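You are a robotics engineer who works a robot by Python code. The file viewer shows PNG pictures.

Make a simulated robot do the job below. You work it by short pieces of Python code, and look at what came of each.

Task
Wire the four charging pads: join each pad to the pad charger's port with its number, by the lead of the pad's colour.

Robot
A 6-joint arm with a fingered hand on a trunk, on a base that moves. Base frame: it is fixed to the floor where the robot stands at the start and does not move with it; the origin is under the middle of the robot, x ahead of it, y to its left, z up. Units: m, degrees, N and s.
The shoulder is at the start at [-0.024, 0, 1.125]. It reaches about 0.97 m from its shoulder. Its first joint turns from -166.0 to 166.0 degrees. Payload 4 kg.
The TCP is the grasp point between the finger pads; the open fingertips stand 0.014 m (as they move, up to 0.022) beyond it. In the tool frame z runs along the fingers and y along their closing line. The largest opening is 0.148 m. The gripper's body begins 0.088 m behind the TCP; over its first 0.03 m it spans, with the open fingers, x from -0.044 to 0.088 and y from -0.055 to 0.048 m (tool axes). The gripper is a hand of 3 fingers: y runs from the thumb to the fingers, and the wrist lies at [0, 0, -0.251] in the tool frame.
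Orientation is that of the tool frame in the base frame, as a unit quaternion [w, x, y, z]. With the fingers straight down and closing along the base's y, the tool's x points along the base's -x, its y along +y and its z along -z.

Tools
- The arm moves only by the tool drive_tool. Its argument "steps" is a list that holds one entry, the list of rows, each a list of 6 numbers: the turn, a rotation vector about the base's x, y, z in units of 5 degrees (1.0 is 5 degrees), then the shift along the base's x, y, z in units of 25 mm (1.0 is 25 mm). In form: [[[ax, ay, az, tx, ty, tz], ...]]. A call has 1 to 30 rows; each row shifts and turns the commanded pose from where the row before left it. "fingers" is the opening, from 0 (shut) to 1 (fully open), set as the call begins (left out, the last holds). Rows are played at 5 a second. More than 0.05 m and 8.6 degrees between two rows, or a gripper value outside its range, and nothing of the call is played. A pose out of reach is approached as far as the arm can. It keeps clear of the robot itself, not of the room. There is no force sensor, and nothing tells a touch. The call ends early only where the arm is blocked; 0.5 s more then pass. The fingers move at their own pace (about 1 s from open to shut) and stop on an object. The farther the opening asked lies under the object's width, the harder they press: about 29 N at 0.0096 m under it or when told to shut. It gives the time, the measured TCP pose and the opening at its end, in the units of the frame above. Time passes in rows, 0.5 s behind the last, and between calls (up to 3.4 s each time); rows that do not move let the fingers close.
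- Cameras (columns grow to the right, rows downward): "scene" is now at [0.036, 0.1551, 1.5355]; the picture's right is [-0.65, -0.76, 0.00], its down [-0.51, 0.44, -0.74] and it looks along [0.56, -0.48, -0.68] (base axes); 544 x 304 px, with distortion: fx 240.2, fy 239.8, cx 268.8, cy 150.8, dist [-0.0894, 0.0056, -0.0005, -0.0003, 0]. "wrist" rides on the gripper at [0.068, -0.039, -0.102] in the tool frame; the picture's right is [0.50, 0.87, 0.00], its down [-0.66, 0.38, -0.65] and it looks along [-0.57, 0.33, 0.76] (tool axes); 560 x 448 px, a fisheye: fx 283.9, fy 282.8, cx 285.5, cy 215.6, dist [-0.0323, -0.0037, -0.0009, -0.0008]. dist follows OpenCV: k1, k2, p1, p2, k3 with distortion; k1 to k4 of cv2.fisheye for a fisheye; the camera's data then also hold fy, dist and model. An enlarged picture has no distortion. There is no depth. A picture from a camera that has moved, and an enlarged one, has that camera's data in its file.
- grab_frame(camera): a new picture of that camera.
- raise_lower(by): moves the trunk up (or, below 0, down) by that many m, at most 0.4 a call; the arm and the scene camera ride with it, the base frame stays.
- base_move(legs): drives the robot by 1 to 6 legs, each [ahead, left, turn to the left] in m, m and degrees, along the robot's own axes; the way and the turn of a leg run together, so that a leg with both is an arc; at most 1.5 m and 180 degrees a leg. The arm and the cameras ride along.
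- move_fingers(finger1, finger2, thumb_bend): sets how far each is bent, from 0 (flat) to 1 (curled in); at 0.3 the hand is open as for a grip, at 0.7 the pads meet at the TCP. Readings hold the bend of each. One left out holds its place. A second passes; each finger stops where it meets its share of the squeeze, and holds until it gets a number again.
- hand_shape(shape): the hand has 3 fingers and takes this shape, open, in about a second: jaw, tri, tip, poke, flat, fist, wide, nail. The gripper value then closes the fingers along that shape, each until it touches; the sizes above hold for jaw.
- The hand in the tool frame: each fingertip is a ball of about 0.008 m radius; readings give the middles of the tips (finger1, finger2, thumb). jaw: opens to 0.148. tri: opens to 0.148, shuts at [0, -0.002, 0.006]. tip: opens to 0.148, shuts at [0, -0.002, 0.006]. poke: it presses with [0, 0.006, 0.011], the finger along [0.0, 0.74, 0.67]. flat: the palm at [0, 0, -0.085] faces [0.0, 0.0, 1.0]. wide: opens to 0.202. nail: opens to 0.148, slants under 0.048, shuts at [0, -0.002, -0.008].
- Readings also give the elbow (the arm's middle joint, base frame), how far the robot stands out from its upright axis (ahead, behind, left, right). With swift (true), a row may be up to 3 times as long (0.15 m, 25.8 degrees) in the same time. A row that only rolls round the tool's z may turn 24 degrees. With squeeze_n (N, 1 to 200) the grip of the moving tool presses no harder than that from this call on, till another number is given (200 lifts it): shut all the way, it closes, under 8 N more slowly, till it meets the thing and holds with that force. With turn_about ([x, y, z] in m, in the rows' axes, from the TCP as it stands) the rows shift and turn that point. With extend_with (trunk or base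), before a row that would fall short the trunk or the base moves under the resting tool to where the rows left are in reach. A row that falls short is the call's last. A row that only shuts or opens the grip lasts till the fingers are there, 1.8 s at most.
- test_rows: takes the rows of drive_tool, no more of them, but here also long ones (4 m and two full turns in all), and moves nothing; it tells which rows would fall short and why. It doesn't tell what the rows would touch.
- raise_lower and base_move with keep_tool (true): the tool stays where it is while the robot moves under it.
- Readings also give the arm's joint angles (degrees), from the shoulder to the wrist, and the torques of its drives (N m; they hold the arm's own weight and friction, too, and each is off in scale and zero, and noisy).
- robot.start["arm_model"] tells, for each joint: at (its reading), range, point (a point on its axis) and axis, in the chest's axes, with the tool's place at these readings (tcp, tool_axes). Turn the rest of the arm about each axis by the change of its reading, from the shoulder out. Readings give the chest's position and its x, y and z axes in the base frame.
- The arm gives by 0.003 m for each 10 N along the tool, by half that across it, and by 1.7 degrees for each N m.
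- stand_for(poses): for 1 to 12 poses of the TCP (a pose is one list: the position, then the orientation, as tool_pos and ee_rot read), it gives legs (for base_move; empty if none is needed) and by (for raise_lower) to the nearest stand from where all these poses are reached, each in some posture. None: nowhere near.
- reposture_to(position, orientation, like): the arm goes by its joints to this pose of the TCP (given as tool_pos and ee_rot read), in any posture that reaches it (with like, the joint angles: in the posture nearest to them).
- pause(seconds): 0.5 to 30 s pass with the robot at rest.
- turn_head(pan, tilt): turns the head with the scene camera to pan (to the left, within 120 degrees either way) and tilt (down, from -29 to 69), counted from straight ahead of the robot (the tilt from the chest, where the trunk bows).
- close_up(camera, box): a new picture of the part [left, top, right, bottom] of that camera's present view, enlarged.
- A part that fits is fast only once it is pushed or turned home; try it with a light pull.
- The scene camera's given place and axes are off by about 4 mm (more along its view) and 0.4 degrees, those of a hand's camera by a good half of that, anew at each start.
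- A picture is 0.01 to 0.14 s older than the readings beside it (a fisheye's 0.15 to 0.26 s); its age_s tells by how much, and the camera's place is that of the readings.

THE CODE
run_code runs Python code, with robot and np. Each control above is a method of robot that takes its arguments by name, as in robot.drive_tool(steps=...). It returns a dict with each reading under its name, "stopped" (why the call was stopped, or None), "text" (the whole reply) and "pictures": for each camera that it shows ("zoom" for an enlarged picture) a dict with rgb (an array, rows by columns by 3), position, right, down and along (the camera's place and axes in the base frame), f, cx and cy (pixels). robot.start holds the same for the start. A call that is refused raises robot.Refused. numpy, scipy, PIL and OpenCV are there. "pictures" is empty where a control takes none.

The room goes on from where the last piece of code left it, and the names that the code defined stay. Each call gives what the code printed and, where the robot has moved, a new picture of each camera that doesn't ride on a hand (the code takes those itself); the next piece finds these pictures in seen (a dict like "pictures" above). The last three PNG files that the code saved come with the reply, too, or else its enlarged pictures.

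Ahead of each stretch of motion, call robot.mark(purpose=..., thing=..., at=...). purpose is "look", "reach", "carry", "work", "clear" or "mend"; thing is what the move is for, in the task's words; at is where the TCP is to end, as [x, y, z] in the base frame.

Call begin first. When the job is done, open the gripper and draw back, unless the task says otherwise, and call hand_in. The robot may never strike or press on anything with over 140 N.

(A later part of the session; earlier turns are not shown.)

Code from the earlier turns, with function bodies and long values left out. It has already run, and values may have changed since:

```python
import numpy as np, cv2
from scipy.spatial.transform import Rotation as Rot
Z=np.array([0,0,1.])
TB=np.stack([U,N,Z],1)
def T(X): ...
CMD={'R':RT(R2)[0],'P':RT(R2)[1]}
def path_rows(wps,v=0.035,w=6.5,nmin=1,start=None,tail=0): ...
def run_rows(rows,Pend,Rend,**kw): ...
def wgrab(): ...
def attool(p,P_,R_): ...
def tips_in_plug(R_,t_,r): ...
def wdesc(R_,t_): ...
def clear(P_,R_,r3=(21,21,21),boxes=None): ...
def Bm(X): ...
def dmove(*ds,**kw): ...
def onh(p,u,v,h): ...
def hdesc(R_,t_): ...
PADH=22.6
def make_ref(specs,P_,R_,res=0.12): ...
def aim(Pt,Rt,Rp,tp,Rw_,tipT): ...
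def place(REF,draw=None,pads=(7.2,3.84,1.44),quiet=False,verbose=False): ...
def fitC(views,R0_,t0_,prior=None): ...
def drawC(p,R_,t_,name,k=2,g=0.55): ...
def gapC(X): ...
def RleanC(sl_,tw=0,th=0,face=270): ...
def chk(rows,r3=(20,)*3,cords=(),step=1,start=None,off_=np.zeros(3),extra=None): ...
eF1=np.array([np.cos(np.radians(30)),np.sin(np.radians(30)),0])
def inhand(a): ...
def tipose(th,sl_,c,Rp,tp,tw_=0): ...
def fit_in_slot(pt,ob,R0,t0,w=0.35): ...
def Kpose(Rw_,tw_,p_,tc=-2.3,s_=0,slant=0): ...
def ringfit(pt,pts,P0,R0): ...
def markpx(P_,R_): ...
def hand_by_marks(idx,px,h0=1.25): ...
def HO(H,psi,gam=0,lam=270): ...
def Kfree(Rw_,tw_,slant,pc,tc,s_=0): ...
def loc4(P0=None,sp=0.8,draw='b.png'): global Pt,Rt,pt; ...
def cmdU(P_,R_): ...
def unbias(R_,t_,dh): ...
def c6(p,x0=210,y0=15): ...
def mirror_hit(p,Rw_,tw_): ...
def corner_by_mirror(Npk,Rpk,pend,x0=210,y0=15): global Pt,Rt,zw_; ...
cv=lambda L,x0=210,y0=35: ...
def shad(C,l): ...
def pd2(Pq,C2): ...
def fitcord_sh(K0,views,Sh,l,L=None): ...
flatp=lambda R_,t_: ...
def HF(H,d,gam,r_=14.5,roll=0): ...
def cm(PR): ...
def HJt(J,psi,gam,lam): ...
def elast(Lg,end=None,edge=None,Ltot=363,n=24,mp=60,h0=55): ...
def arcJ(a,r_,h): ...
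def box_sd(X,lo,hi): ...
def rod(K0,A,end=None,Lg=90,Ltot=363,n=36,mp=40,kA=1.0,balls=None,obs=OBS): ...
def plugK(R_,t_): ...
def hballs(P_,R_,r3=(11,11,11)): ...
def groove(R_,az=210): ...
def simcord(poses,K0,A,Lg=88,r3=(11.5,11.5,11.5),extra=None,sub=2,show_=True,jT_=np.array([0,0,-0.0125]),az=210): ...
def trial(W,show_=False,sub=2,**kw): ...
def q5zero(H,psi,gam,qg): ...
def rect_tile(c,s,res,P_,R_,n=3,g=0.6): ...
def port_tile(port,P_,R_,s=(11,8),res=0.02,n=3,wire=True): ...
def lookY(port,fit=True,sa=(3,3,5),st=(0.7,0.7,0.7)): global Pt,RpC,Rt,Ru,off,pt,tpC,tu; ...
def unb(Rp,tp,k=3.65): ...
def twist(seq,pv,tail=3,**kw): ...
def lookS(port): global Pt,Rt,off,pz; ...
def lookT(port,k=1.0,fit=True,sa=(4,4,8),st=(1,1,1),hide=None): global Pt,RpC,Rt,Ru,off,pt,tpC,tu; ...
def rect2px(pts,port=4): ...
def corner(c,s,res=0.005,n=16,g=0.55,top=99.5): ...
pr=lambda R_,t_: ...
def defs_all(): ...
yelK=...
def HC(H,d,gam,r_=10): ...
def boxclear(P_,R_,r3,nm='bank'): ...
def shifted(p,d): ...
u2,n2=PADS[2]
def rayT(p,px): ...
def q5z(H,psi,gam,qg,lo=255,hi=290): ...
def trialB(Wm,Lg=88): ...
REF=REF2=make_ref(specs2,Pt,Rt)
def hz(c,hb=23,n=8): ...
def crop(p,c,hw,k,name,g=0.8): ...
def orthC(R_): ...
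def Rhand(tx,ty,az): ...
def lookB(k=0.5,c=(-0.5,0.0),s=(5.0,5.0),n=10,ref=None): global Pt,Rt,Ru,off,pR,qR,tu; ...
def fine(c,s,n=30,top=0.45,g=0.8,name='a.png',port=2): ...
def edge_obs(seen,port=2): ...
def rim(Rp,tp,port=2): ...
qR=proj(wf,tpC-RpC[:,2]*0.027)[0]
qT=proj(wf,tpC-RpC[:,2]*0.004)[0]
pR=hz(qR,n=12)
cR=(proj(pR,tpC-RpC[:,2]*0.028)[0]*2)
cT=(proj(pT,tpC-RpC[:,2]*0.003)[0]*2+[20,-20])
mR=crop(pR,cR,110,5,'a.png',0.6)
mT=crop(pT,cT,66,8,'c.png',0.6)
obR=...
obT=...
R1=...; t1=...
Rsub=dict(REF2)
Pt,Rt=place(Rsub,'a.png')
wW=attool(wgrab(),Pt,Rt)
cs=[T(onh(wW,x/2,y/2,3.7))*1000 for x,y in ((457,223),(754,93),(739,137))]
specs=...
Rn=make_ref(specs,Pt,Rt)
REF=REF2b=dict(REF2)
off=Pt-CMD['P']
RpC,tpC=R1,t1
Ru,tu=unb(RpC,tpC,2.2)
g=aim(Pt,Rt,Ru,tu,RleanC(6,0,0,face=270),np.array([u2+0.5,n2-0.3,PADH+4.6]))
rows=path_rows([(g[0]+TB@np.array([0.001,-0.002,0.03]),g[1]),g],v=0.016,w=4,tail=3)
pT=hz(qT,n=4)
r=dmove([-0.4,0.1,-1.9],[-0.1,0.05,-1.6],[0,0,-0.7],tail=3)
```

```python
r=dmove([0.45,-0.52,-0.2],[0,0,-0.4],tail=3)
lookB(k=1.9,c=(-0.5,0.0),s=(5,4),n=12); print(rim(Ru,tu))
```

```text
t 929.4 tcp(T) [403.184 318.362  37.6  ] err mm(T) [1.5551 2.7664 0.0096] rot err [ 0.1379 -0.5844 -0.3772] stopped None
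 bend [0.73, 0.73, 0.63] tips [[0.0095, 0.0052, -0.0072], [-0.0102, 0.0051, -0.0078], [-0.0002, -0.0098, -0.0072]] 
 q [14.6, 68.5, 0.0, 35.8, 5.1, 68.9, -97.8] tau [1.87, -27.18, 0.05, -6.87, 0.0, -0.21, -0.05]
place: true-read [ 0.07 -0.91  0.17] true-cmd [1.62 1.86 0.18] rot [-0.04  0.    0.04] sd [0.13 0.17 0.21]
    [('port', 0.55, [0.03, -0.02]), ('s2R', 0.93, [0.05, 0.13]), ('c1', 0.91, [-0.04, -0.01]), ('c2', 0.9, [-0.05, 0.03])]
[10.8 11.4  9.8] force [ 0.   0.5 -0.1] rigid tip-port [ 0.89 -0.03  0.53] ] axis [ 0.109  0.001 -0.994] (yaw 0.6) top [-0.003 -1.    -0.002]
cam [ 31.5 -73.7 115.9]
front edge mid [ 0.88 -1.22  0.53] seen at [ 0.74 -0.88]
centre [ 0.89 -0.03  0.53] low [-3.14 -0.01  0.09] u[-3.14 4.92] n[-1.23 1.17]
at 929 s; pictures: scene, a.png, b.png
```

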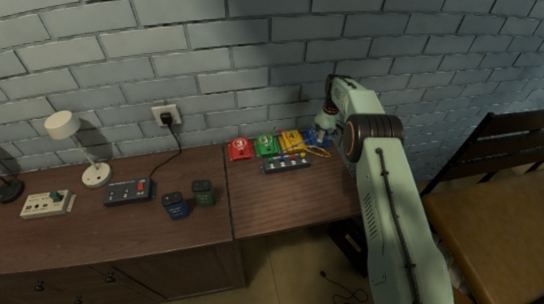

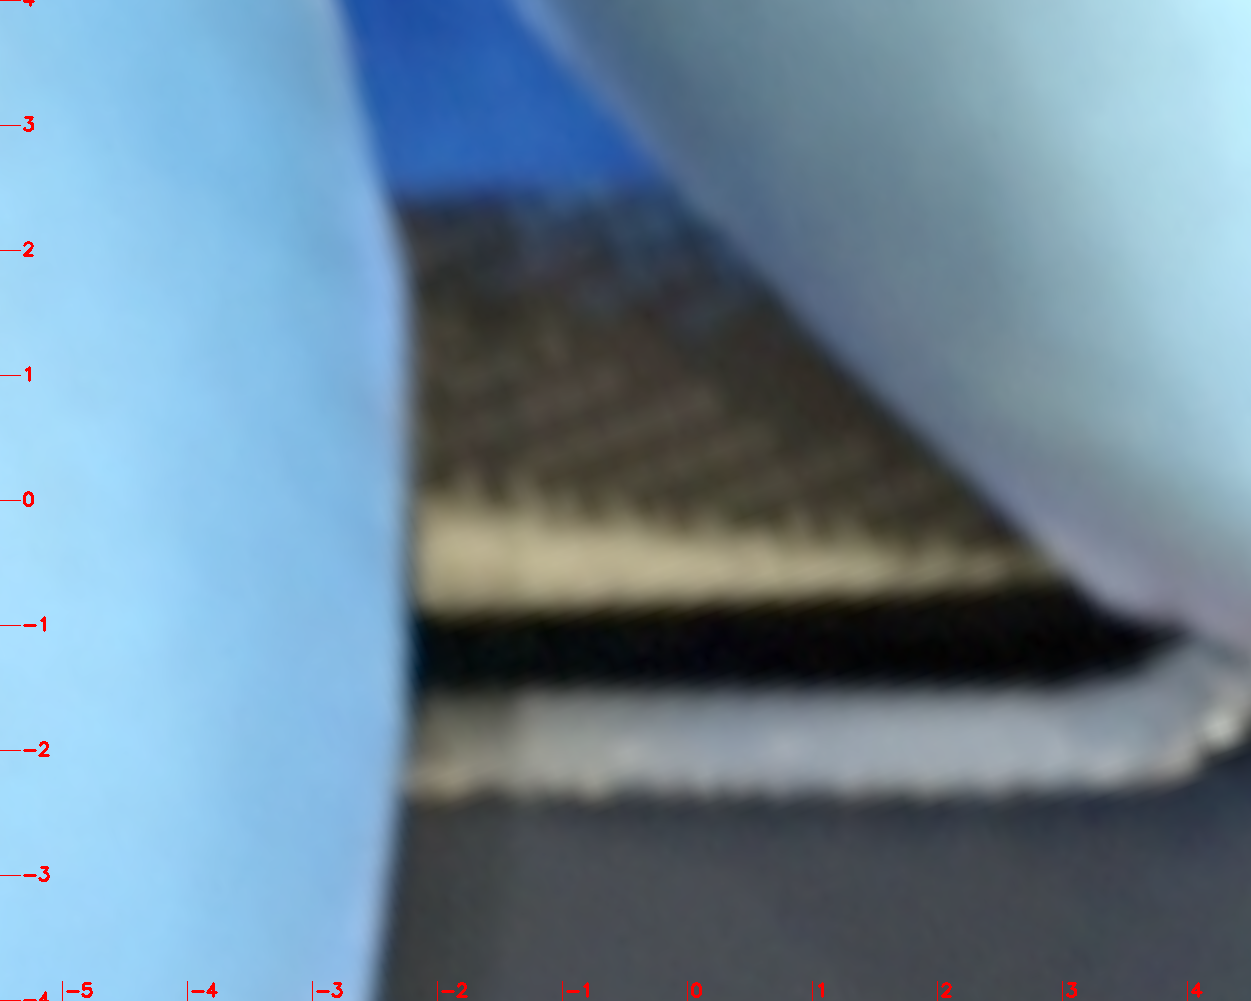

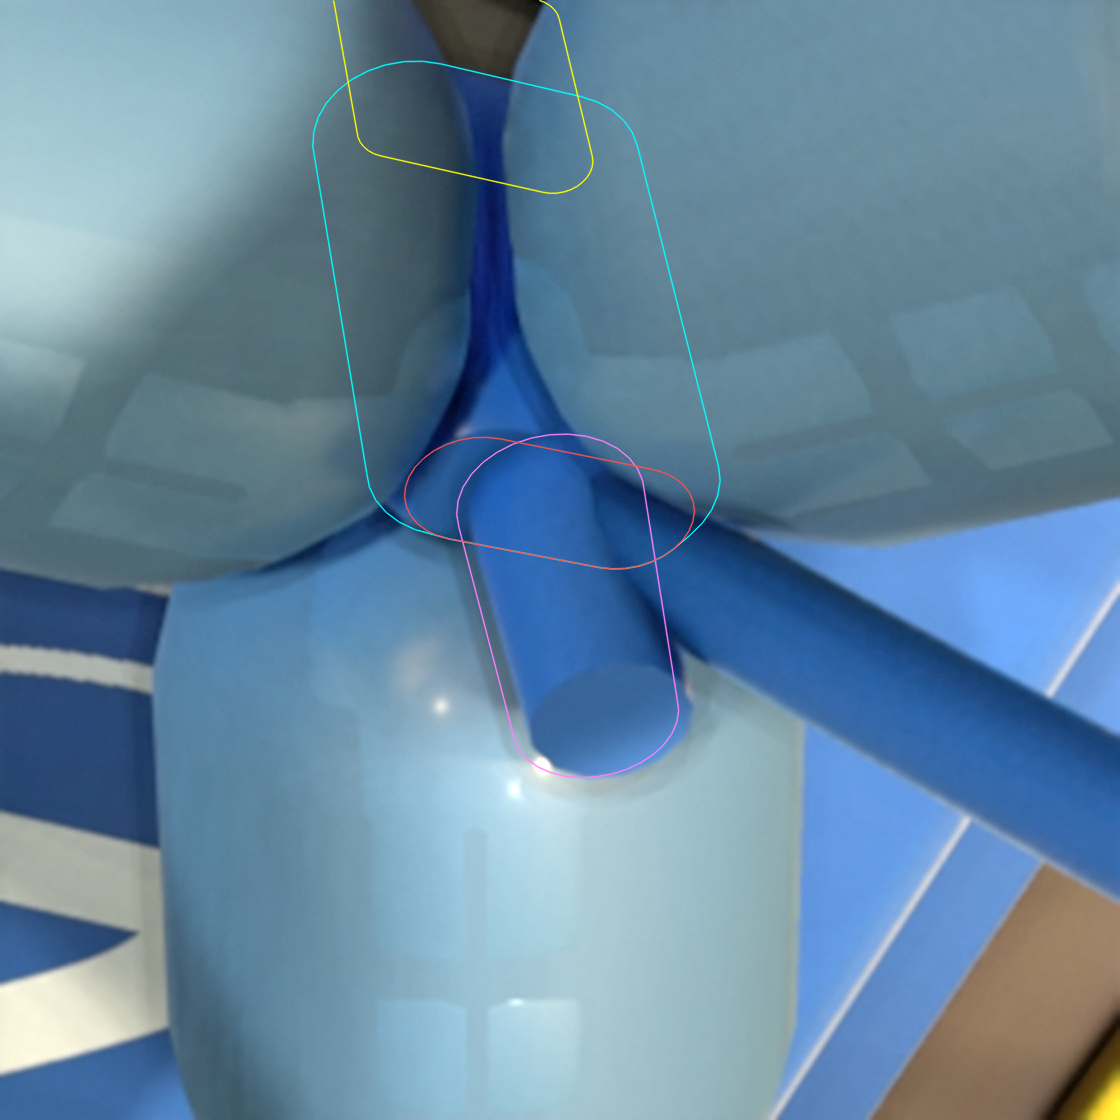

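```python
r=dmove([0,-0.1,-0.5],[-0.3,0,-0.2],[-0.3,0,-0.15],tail=3)
lookB(k=1.9,c=(-0.5,0.0),s=(5,4),n=12); print(rim(Ru,tu))
```

```text
t 930.8 tcp(T) [403.184 318.362  37.6  ] err mm(T) [2.1551 2.8664 0.8596] rot err [ 0.1379 -0.5844 -0.3772] stopped None
 bend [0.73, 0.73, 0.63] tips [[0.0095, 0.0052, -0.0072], [-0.0102, 0.0051, -0.0078], [-0.0002, -0.0098, -0.0072]] 
 q [14.6, 68.5, 0.0, 35.8, 5.1, 68.9, -97.8] tau [2.08, -27.3, 0.3, -7.02, 0.01, -0.18, -0.11]
place: true-read [-0.01 -0.87  0.22] true-cmd [2.14 2.   1.08] rot [-0.05 -0.    0.04] sd [0.13 0.17 0.21]
    [('port', 0.55, [0.03, -0.02]), ('s2R', 0.94, [0.05, 0.14]), ('c1', 0.92, [-0.03, -0.01]), ('c2', 0.9, [-0.05, 0.03])]
[10.8 11.4  9.8] force [-0.1  0.3 -0.5] rigid tip-port [0.81 0.01 0.58] ] axis [ 0.109  0.001 -0.994] (yaw 0.6) top [-0.003 -1.    -0.001]
cam [ 31.5 -73.6 116. ]
front edge mid [ 0.81 -1.18  0.58] seen at [ 0.65 -0.82]
centre [0.81 0.01 0.58] low [-3.22  0.02  0.14] u[-3.22 4.84] n[-1.19 1.21]
at 931 s; pictures: scene, a.png, b.png
```

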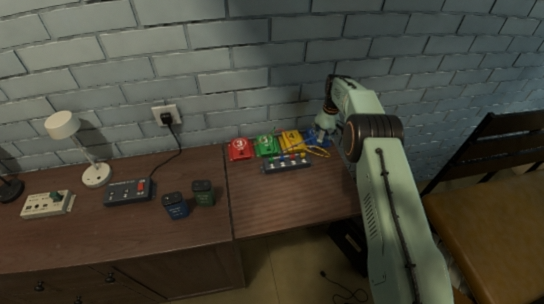

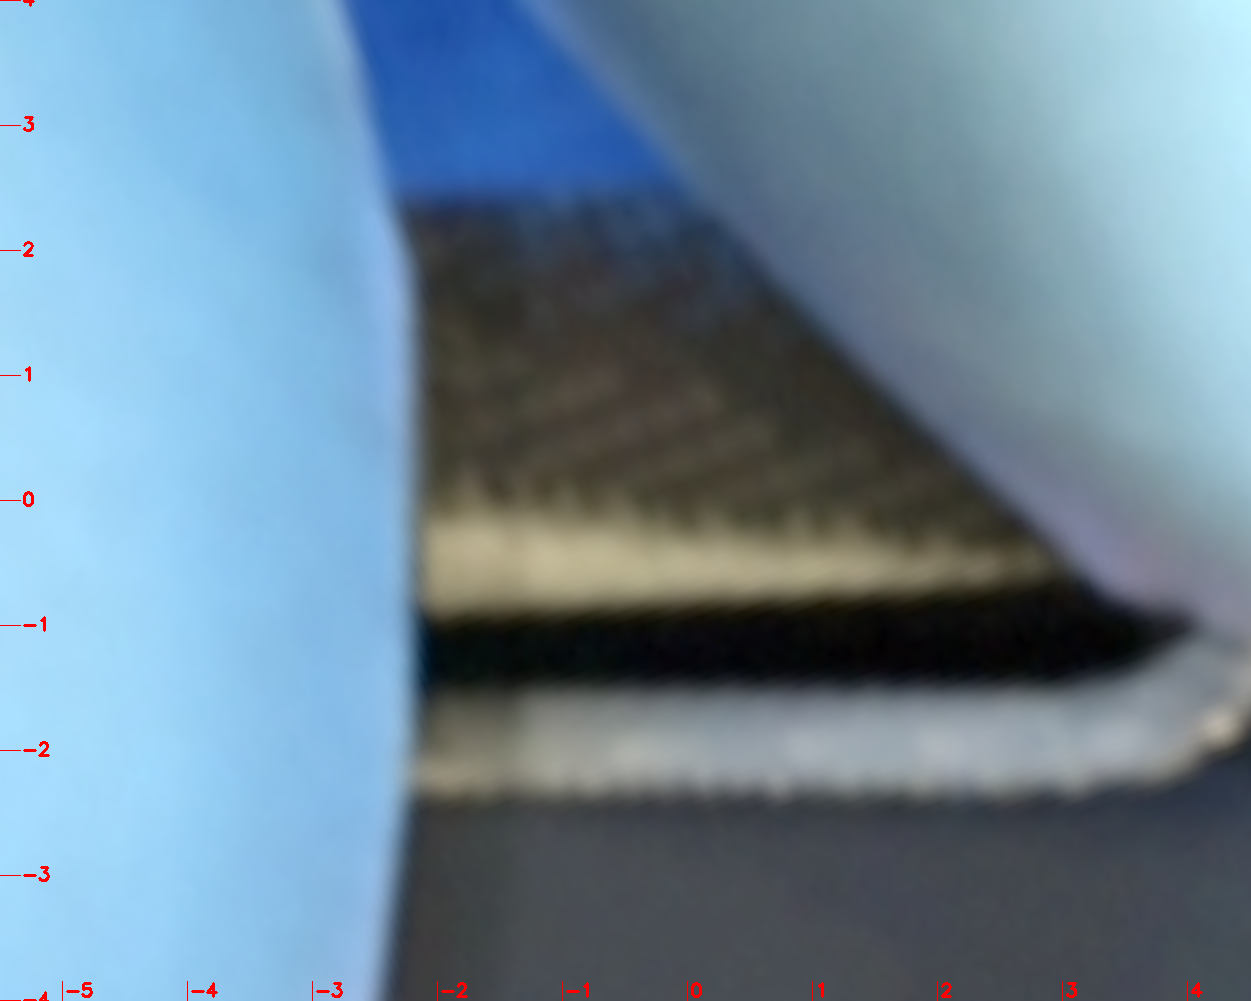

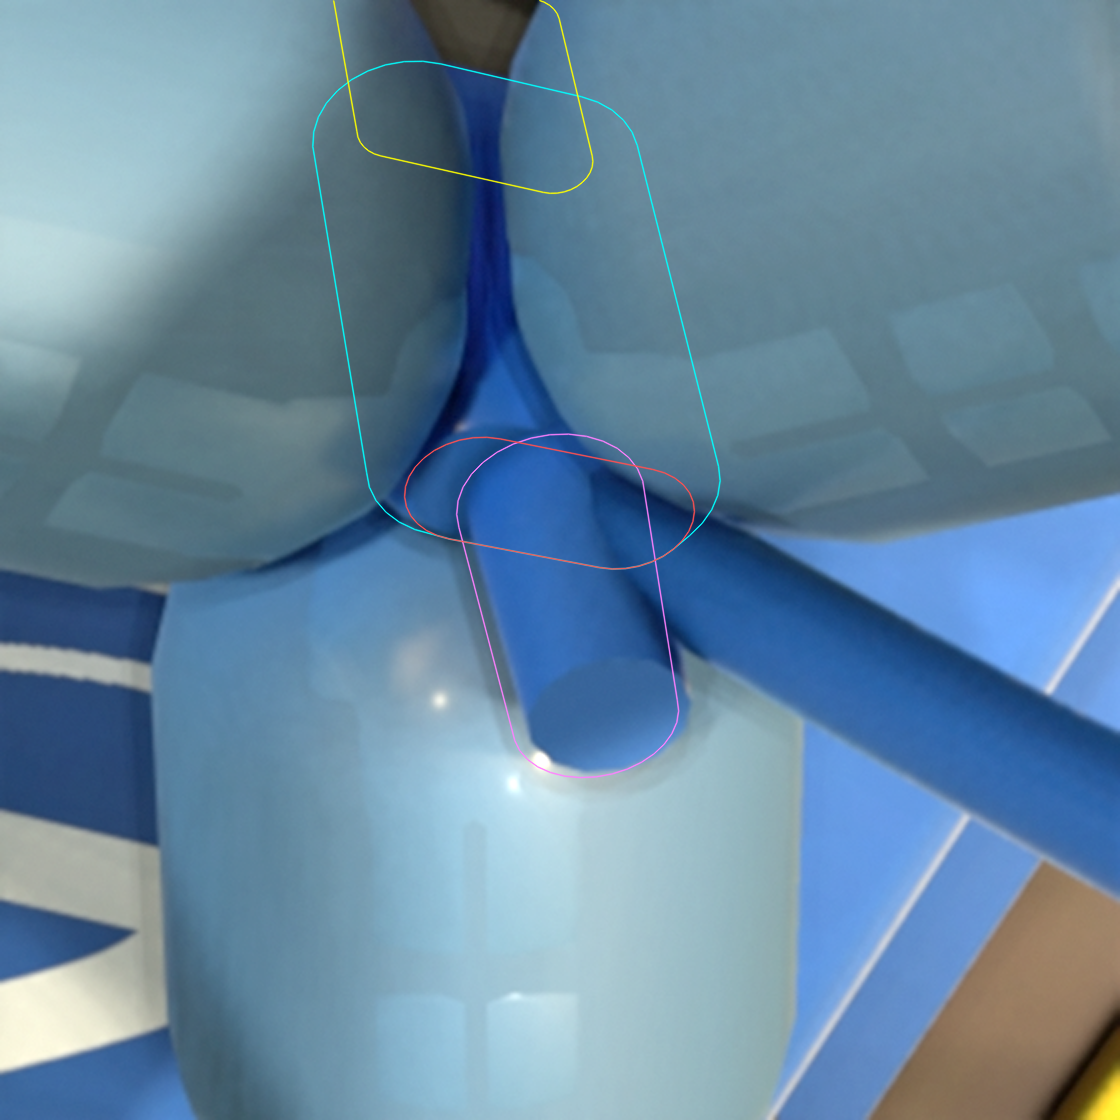

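```python
r=dmove([0,0.12,-0.4],tail=3)
lookB(k=1.9,c=(-0.5,0.0),s=(5,4),n=12); print(rim(Ru,tu))
```

```text
t 931.7 tcp(T) [402.1162 317.4082  38.4   ] err mm(T) [1.0873 1.7925 2.0596] rot err [ 0.1379 -0.5844 -0.3772] stopped None
 bend [0.73, 0.73, 0.63] tips [[0.0094, 0.0036, -0.0062], [-0.0102, 0.0051, -0.0078], [-0.0002, -0.0098, -0.0072]] 
 q [14.5, 68.5, 0.0, 35.8, 5.0, 68.8, -97.7] tau [1.75, -26.48, 0.54, -6.27, 0.11, -0.16, -0.1]
place: true-read [ 0.27  0.24 -1.18] true-cmd [1.35 2.04 0.88] rot [-0.03  0.    0.07] sd [0.14 0.17 0.22]
    [('port', 0.51, [0.02, -0.03]), ('s2R', 0.93, [0.07, 0.19]), ('c1', 0.92, [-0.03, -0.01]), ('c2', 0.9, [-0.06, 0.03])]
[10.1 11.4  9.8] force [-0.2  0.8  1.2] rigid tip-port [ 0.02  0.17 -0.02] ] axis [ 0.109  0.001 -0.994] (yaw 0.7) top [-0.002 -1.    -0.002]
cam [ 30.7 -73.5 115.3]
front edge mid [ 0.02 -1.02 -0.02] seen at [ 0.02 -1.03]
centre [ 0.02  0.17 -0.02] low [-4.01  0.18 -0.46] u[-4.01 4.05] n[-1.03 1.37]
at 932 s; pictures: scene, a.png, b.png
```

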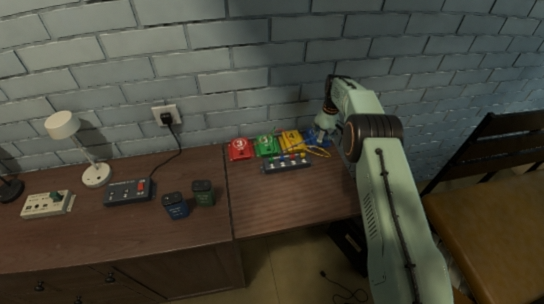

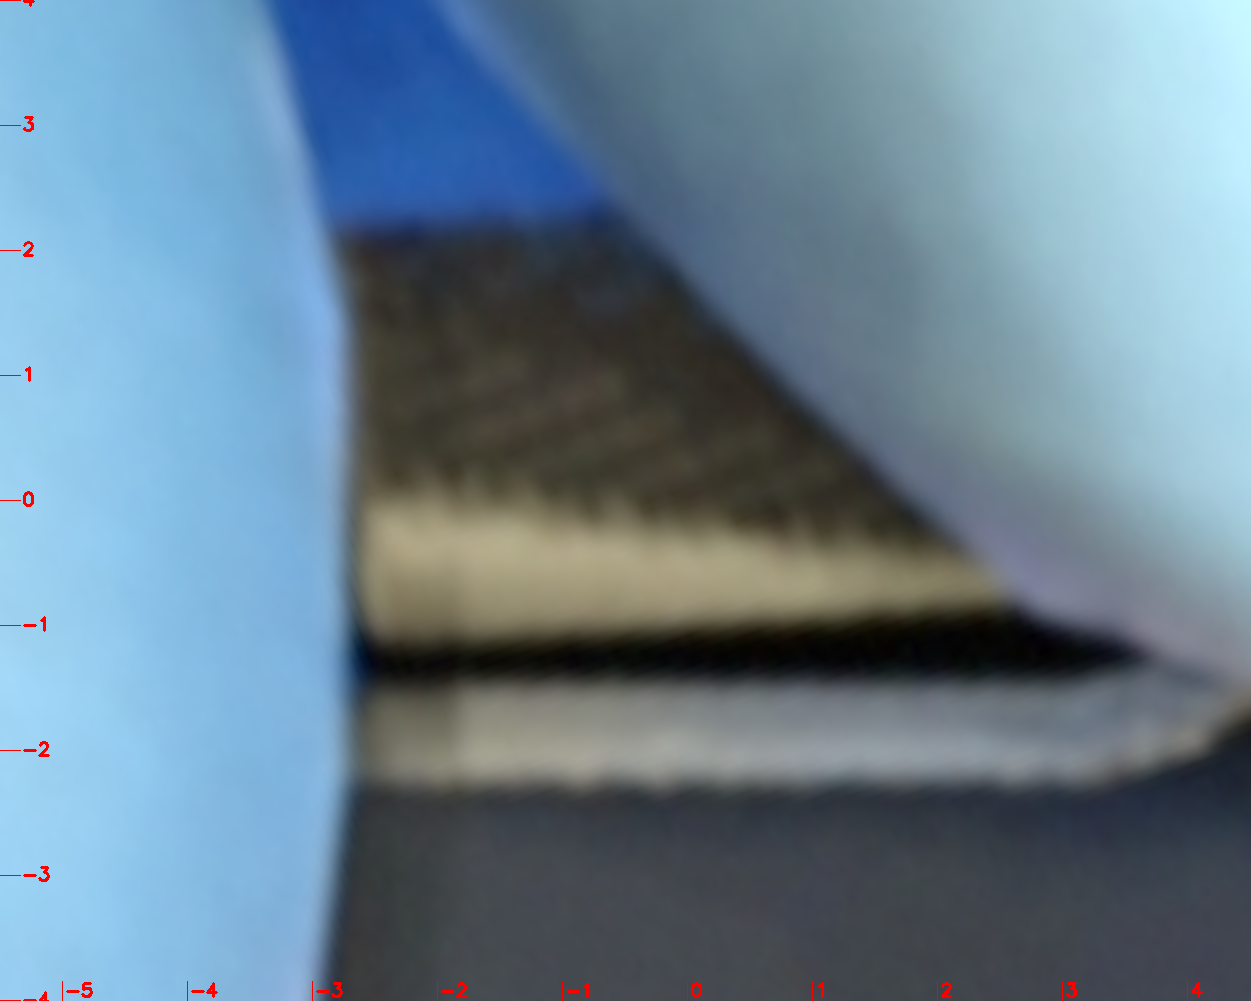

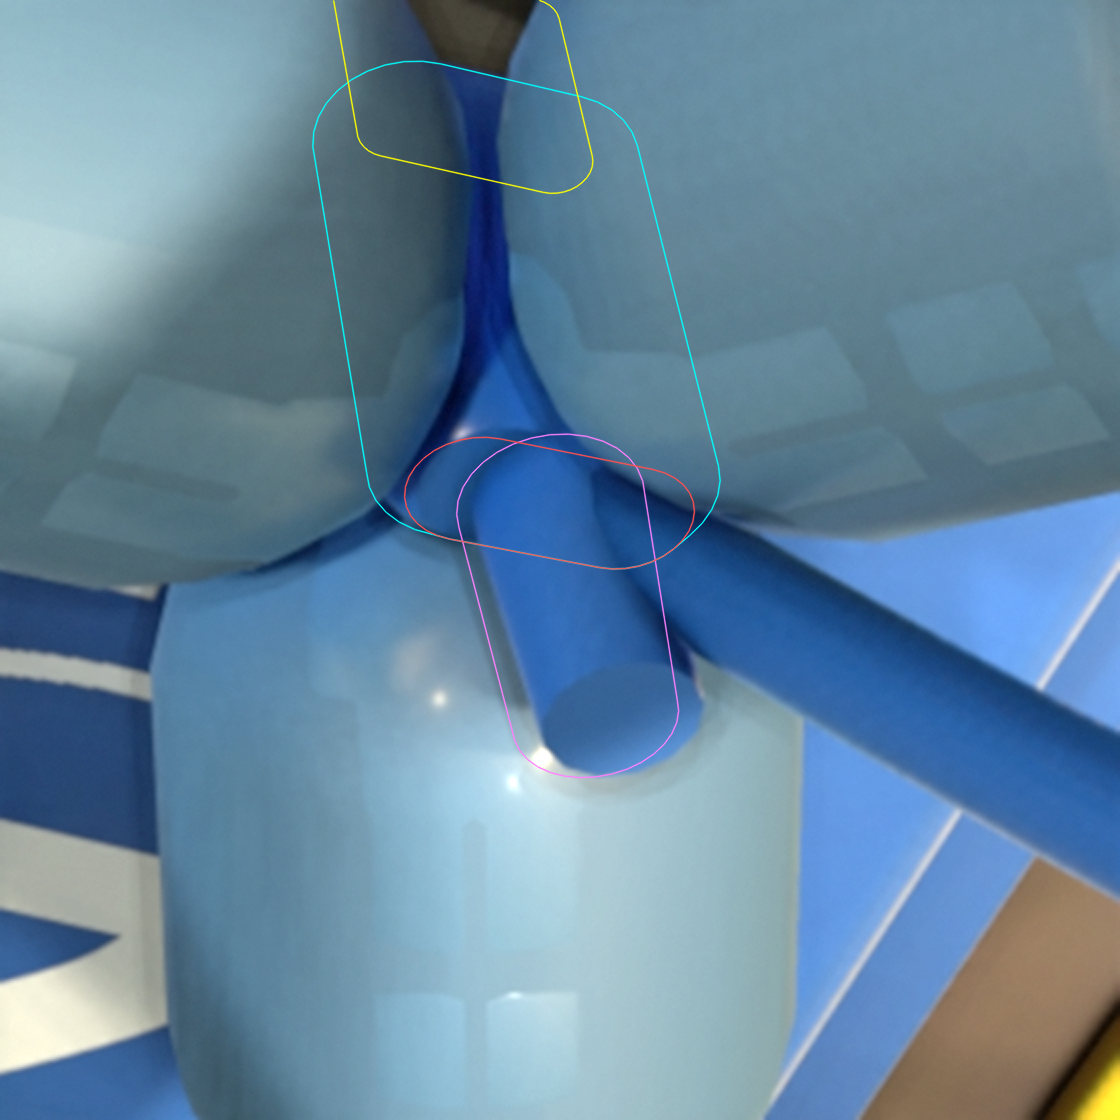

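```python
r=dmove([-0.15,-0.25,-0.1],[-0.2,0,-0.45],tail=3)
lookB(k=1.9,c=(-0.5,0.0),s=(5,4),n=12); print(rim(Ru,tu))
```

```text
t 932.8 tcp(T) [402.2996 317.1505  36.9   ] err mm(T) [1.6207 1.7848 1.1096] rot err [ 0.1379 -0.5844 -0.3772] stopped None
 bend [0.73, 0.73, 0.63] tips [[0.0094, 0.0036, -0.0062], [-0.0102, 0.0051, -0.0078], [-0.0002, -0.0098, -0.0072]] 
 q [14.5, 68.5, 0.0, 35.9, 5.0, 68.7, -97.6] tau [1.43, -26.28, 0.5, -6.38, 0.2, -0.15, -0.08]
place: true-read [-0.74  0.5  -0.35] true-cmd [0.88 2.29 0.76] rot [ 0.   -0.01  0.03] sd [0.17 0.18 0.22]
    [('s2R', 0.94, [0.01, -0.0]), ('c1', 0.92, [0.02, -0.0]), ('c2', 0.91, [-0.02, 0.01])]
[10.1 11.4  9.8] force [-0.2  1.2  1.1] rigid tip-port [-0.8   0.18 -0.68] ] axis [ 0.109  0.002 -0.994] (yaw 1.0) top [-0.003 -1.    -0.002]
cam [ 29.8 -73.5 114.6]
front edge mid [-0.8  -1.01 -0.68] seen at [-0.62 -1.44]
centre [-0.8   0.18 -0.68] low [-4.83  0.19 -1.12] u[-4.83 3.24] n[-1.02 1.38]
at 933 s; pictures: scene, a.png, b.png
```

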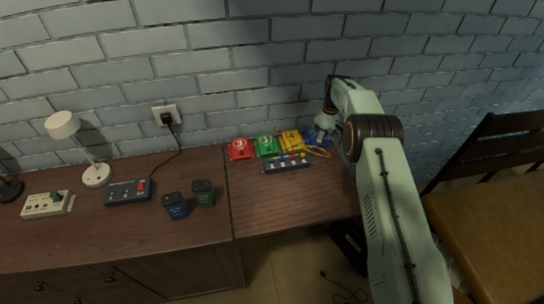

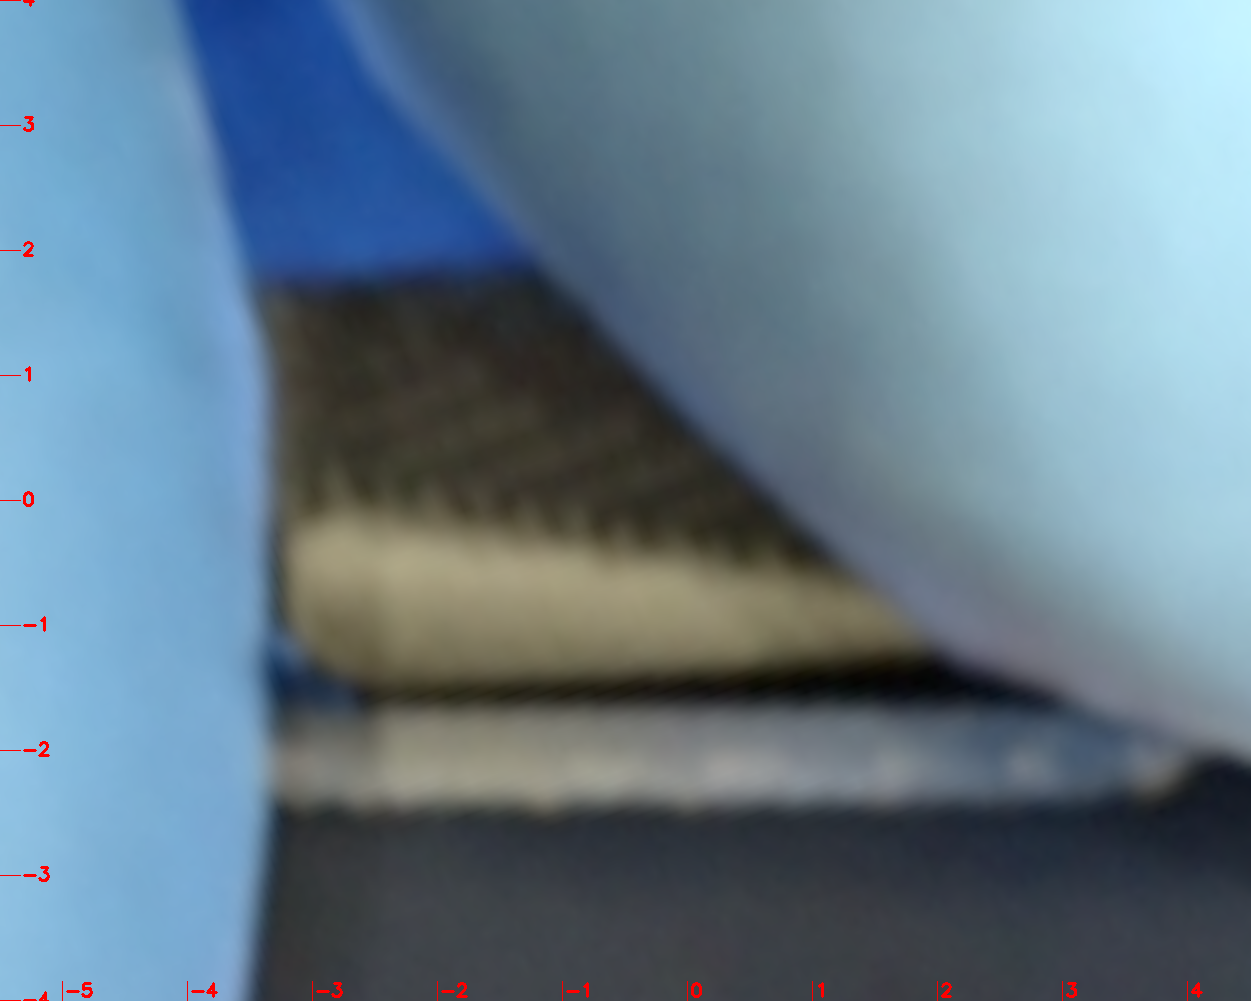

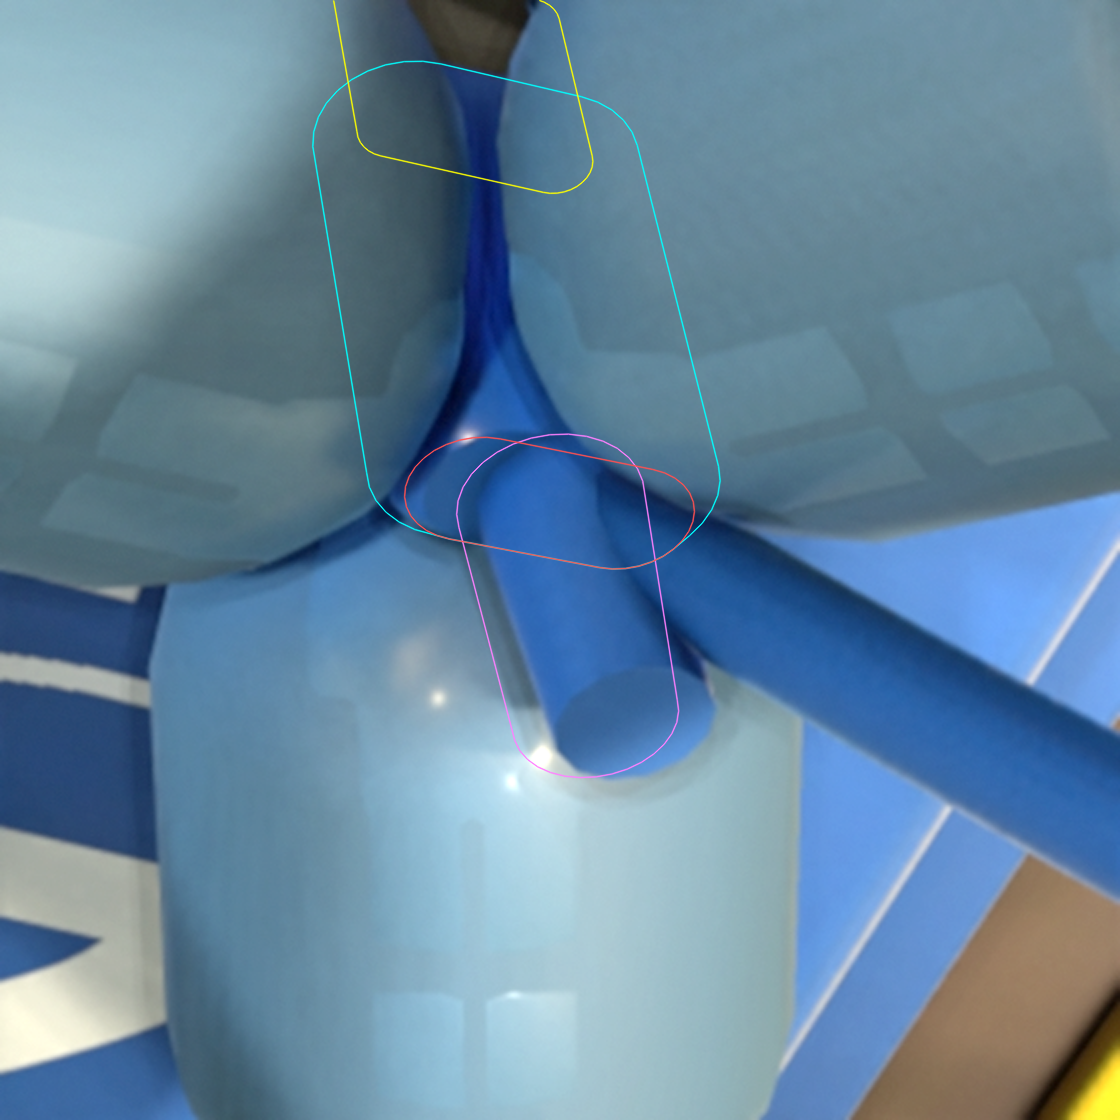

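```python
pR=hz(qR,n=10); pT=hz(qT,n=10)
mR=crop(pR,cR+[20,0],110,5,'a.png',0.6); mT=crop(pT,cT,66,8,'c.png',0.6)
```

```text
at 933 s; pictures: a.png, c.png
```

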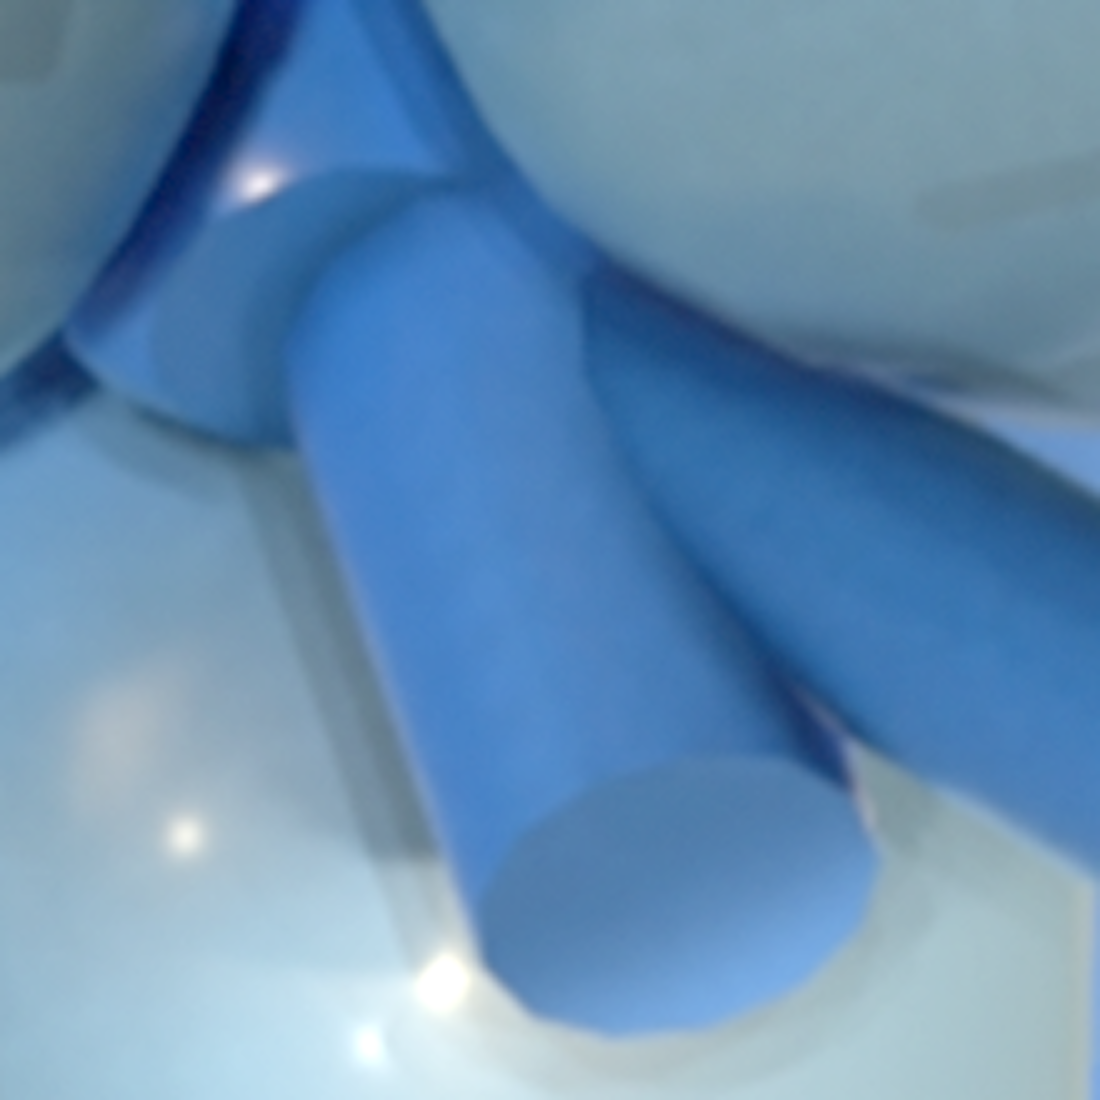

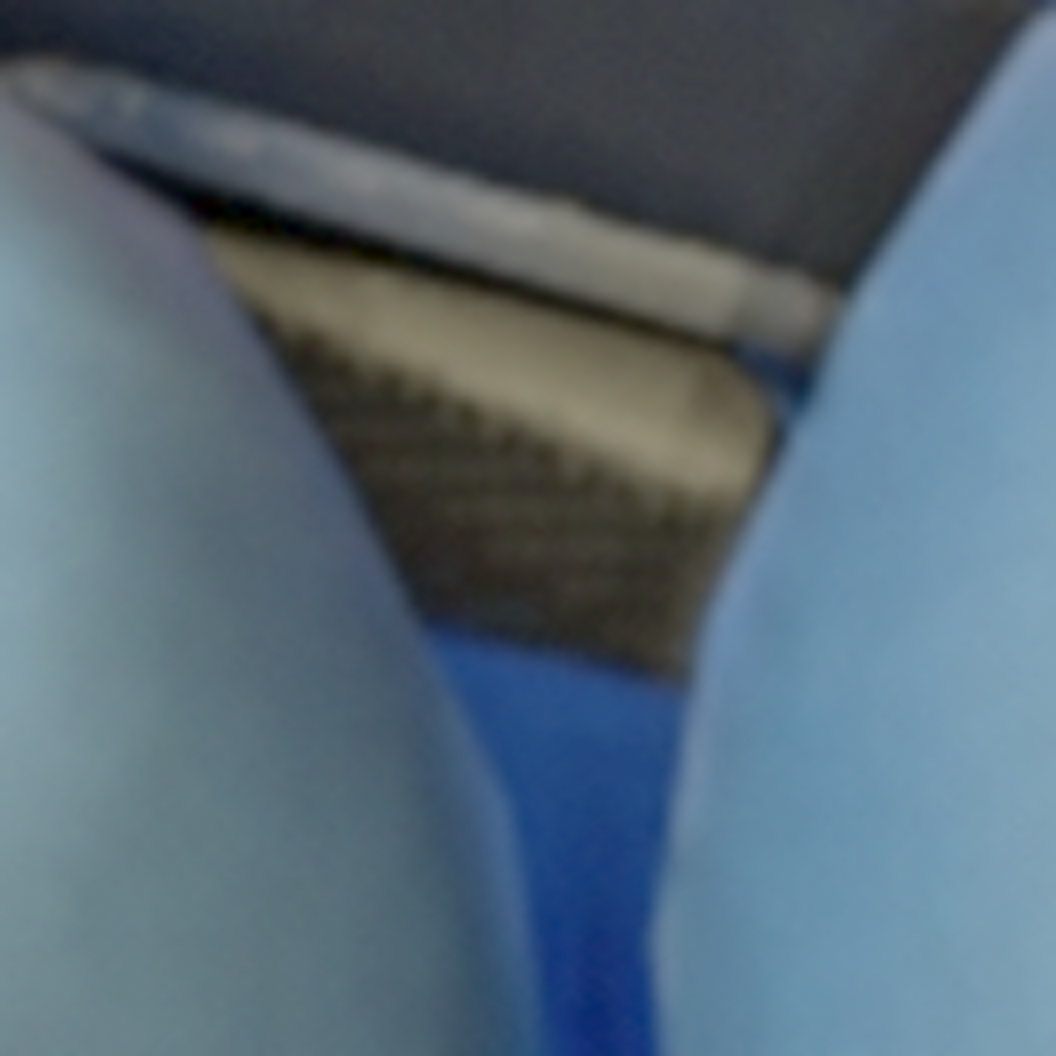

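```python
obR={'end':mR([(481,955),(483,890),(528,828),(602,780),(690,756),(778,760),(846,795),(880,855),(868,918),(815,975),(735,1022),(640,1040),(555,1028),(510,995)]),
 'rel':mR([(296,430),(378,660),(462,900),(850,755)]),
 'body':mR([(68,335),(135,400),(215,438),(275,447)])}
obT={'shell':mT([(215,226),(350,256),(500,292)]),'body':mT([(440,622),(560,655),(680,687)])}
R1,t1,s=fitC([(pR,obR,1.0),(pT,obT,0.7)],RpC,tpC); print(hdesc(R1,t1),s.sd.round(2),round(s.cost,1)); print(s.fun.round(1))
for k in (0,1,1.9,2.5):
    Ru,tu=unb(R1,t1,k); X=tips_in_plug(Ru,tu,r); print(k,rim(Ru,tu),X.round(1).tolist())
print(wdesc(Rt@Ru,Pt+Rt@tu)); drawC(pT,R1,t1,'b.png',g=0.7)
```

```text
tool tip [-2.56 -1.7  16.02] axis tilt x -1.76 y -12.46 normal az -6.6 [0.23 0.23 0.39 0.43 0.32 1.15] 4.4
[-0.5  0.1  0.1  0.2  0.1  0.1 -0.5 -0.2  0.3 -0.3  0.3  0.2  0.1 -1.1
 -0.3 -0.6 -0.6 -1.6  0.7 -0.3  1.6  0.5 -0.1  0.1 -0.   1.3  0.2 -0.7]
0 centre [-0.29  1.12 -2.14] low [-4.29  1.27 -2.84] u[-4.29 3.70] n[-0.18 2.42] [[-1.6, 11.1, -23.2], [-0.6, -8.5, -24.5], [12.6, 3.1, -21.0]]
1 centre [-0.07  0.58 -1.33] low [-4.06  0.73 -2.03] u[-4.06 3.92] n[-0.72 1.88] [[-2.0, 10.6, -22.4], [-0.9, -9.0, -23.7], [12.3, 2.6, -20.2]]
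1.9 centre [ 0.13  0.09 -0.6 ] low [-3.86  0.24 -1.3 ] u[-3.86 4.12] n[-1.21 1.39] [[-2.4, 10.1, -21.8], [-1.3, -9.5, -23.0], [11.9, 2.1, -19.5]]
2.5 centre [ 0.27 -0.23 -0.11] low [-3.73 -0.08 -0.82] u[-3.73 4.26] n[-1.53 1.07] [[-2.6, 9.8, -21.3], [-1.5, -9.8, -22.6], [11.7, 1.8, -19.1]]
tip [403.47 318.62  22.49] axis [ 0.173  0.    -0.985] (yaw 0.1) top [-0.037 -0.999 -0.007]
at 933 s; pictures: b.png
```

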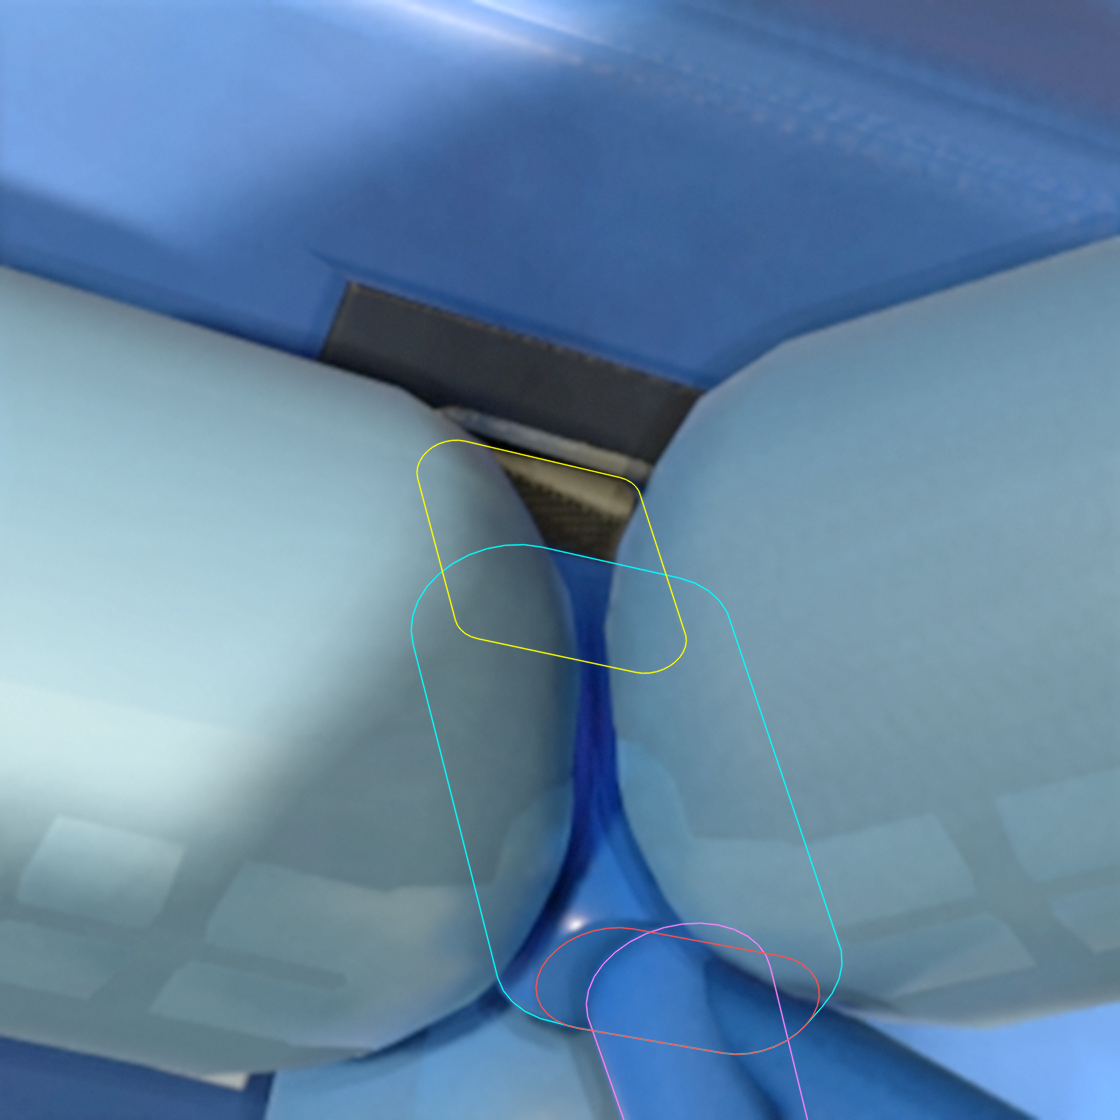

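```python
RpC,tpC=R1,t1; Ru,tu=unb(RpC,tpC,2.55)
Xc=Bm([u2-3.7,n2-0.1,PADH-0.75])[0]; pvL=Rt.T@(Xc-Pt)
g_=Rot.from_rotvec(TB@np.radians([0,9.5,2.0])).as_matrix()@Rt; print(clear(Xc-g_@pvL,g_,(11,)*3))
r=twist([([0,2,0.8],[-0.05,0,0]),([0,5,1.8],[-0.15,0,0]),([0,8,2.0],[-0.2,0,-0.1]),([0,9.5,2.0],[-0.2,0,-0.2])],pvL)
lookB(k=2.55,c=(-0.5,0.0),s=(5,4),n=12); print(rim(Ru,tu))
```

```text
{'pad2': (10.3, 38), 'table': 32.9}
t 934.3 tcp(T) [403.41   317.2809  36.3   ] err mm(T) [0.5037 1.7946 1.2823] rot err [ 0.028  -0.416  -0.3015] stopped None
 bend [0.73, 0.73, 0.63] tips [[0.0094, 0.0036, -0.0062], [-0.01, 0.0044, -0.0074], [0.0002, -0.0093, -0.0088]] 
 q [17.8, 77.7, 0.0, 18.1, 14.2, 81.4, -104.0] tau [2.07, -27.57, 0.23, -6.82, 0.13, -0.09, -0.08]
place: true-read [ 1.2  -0.25 -0.4 ] true-cmd [1.7  1.55 0.88] rot [0.13 0.09 0.06] sd [0.15 0.18 0.25]
    [('s2R', 0.92, [-0.01, 0.01]), ('c1', 0.8, [0.03, -0.06]), ('c2', 0.78, [-0.15, -0.02]), ('t8', 0.52, [0.39, 0.08])]
[10.1 10.9  9.3] force [-0.4  0.5 -0.6] rigid tip-port [ 0.88 -0.84 -0.85] ] axis [ 0.004  0.004 -1.   ] (yaw 50.2) top [-0.001 -1.    -0.004]
cam [ 52.1 -72.7 106.9]
front edge mid [ 0.88 -2.03 -0.85] seen at [ 1.29 -2.59]
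centre [ 0.88 -0.84 -0.85] low [-2.83 -1.68 -0.87] u[-3.18 4.94] n[-2.04 0.35]
at 934 s; pictures: scene, a.png, b.png
```

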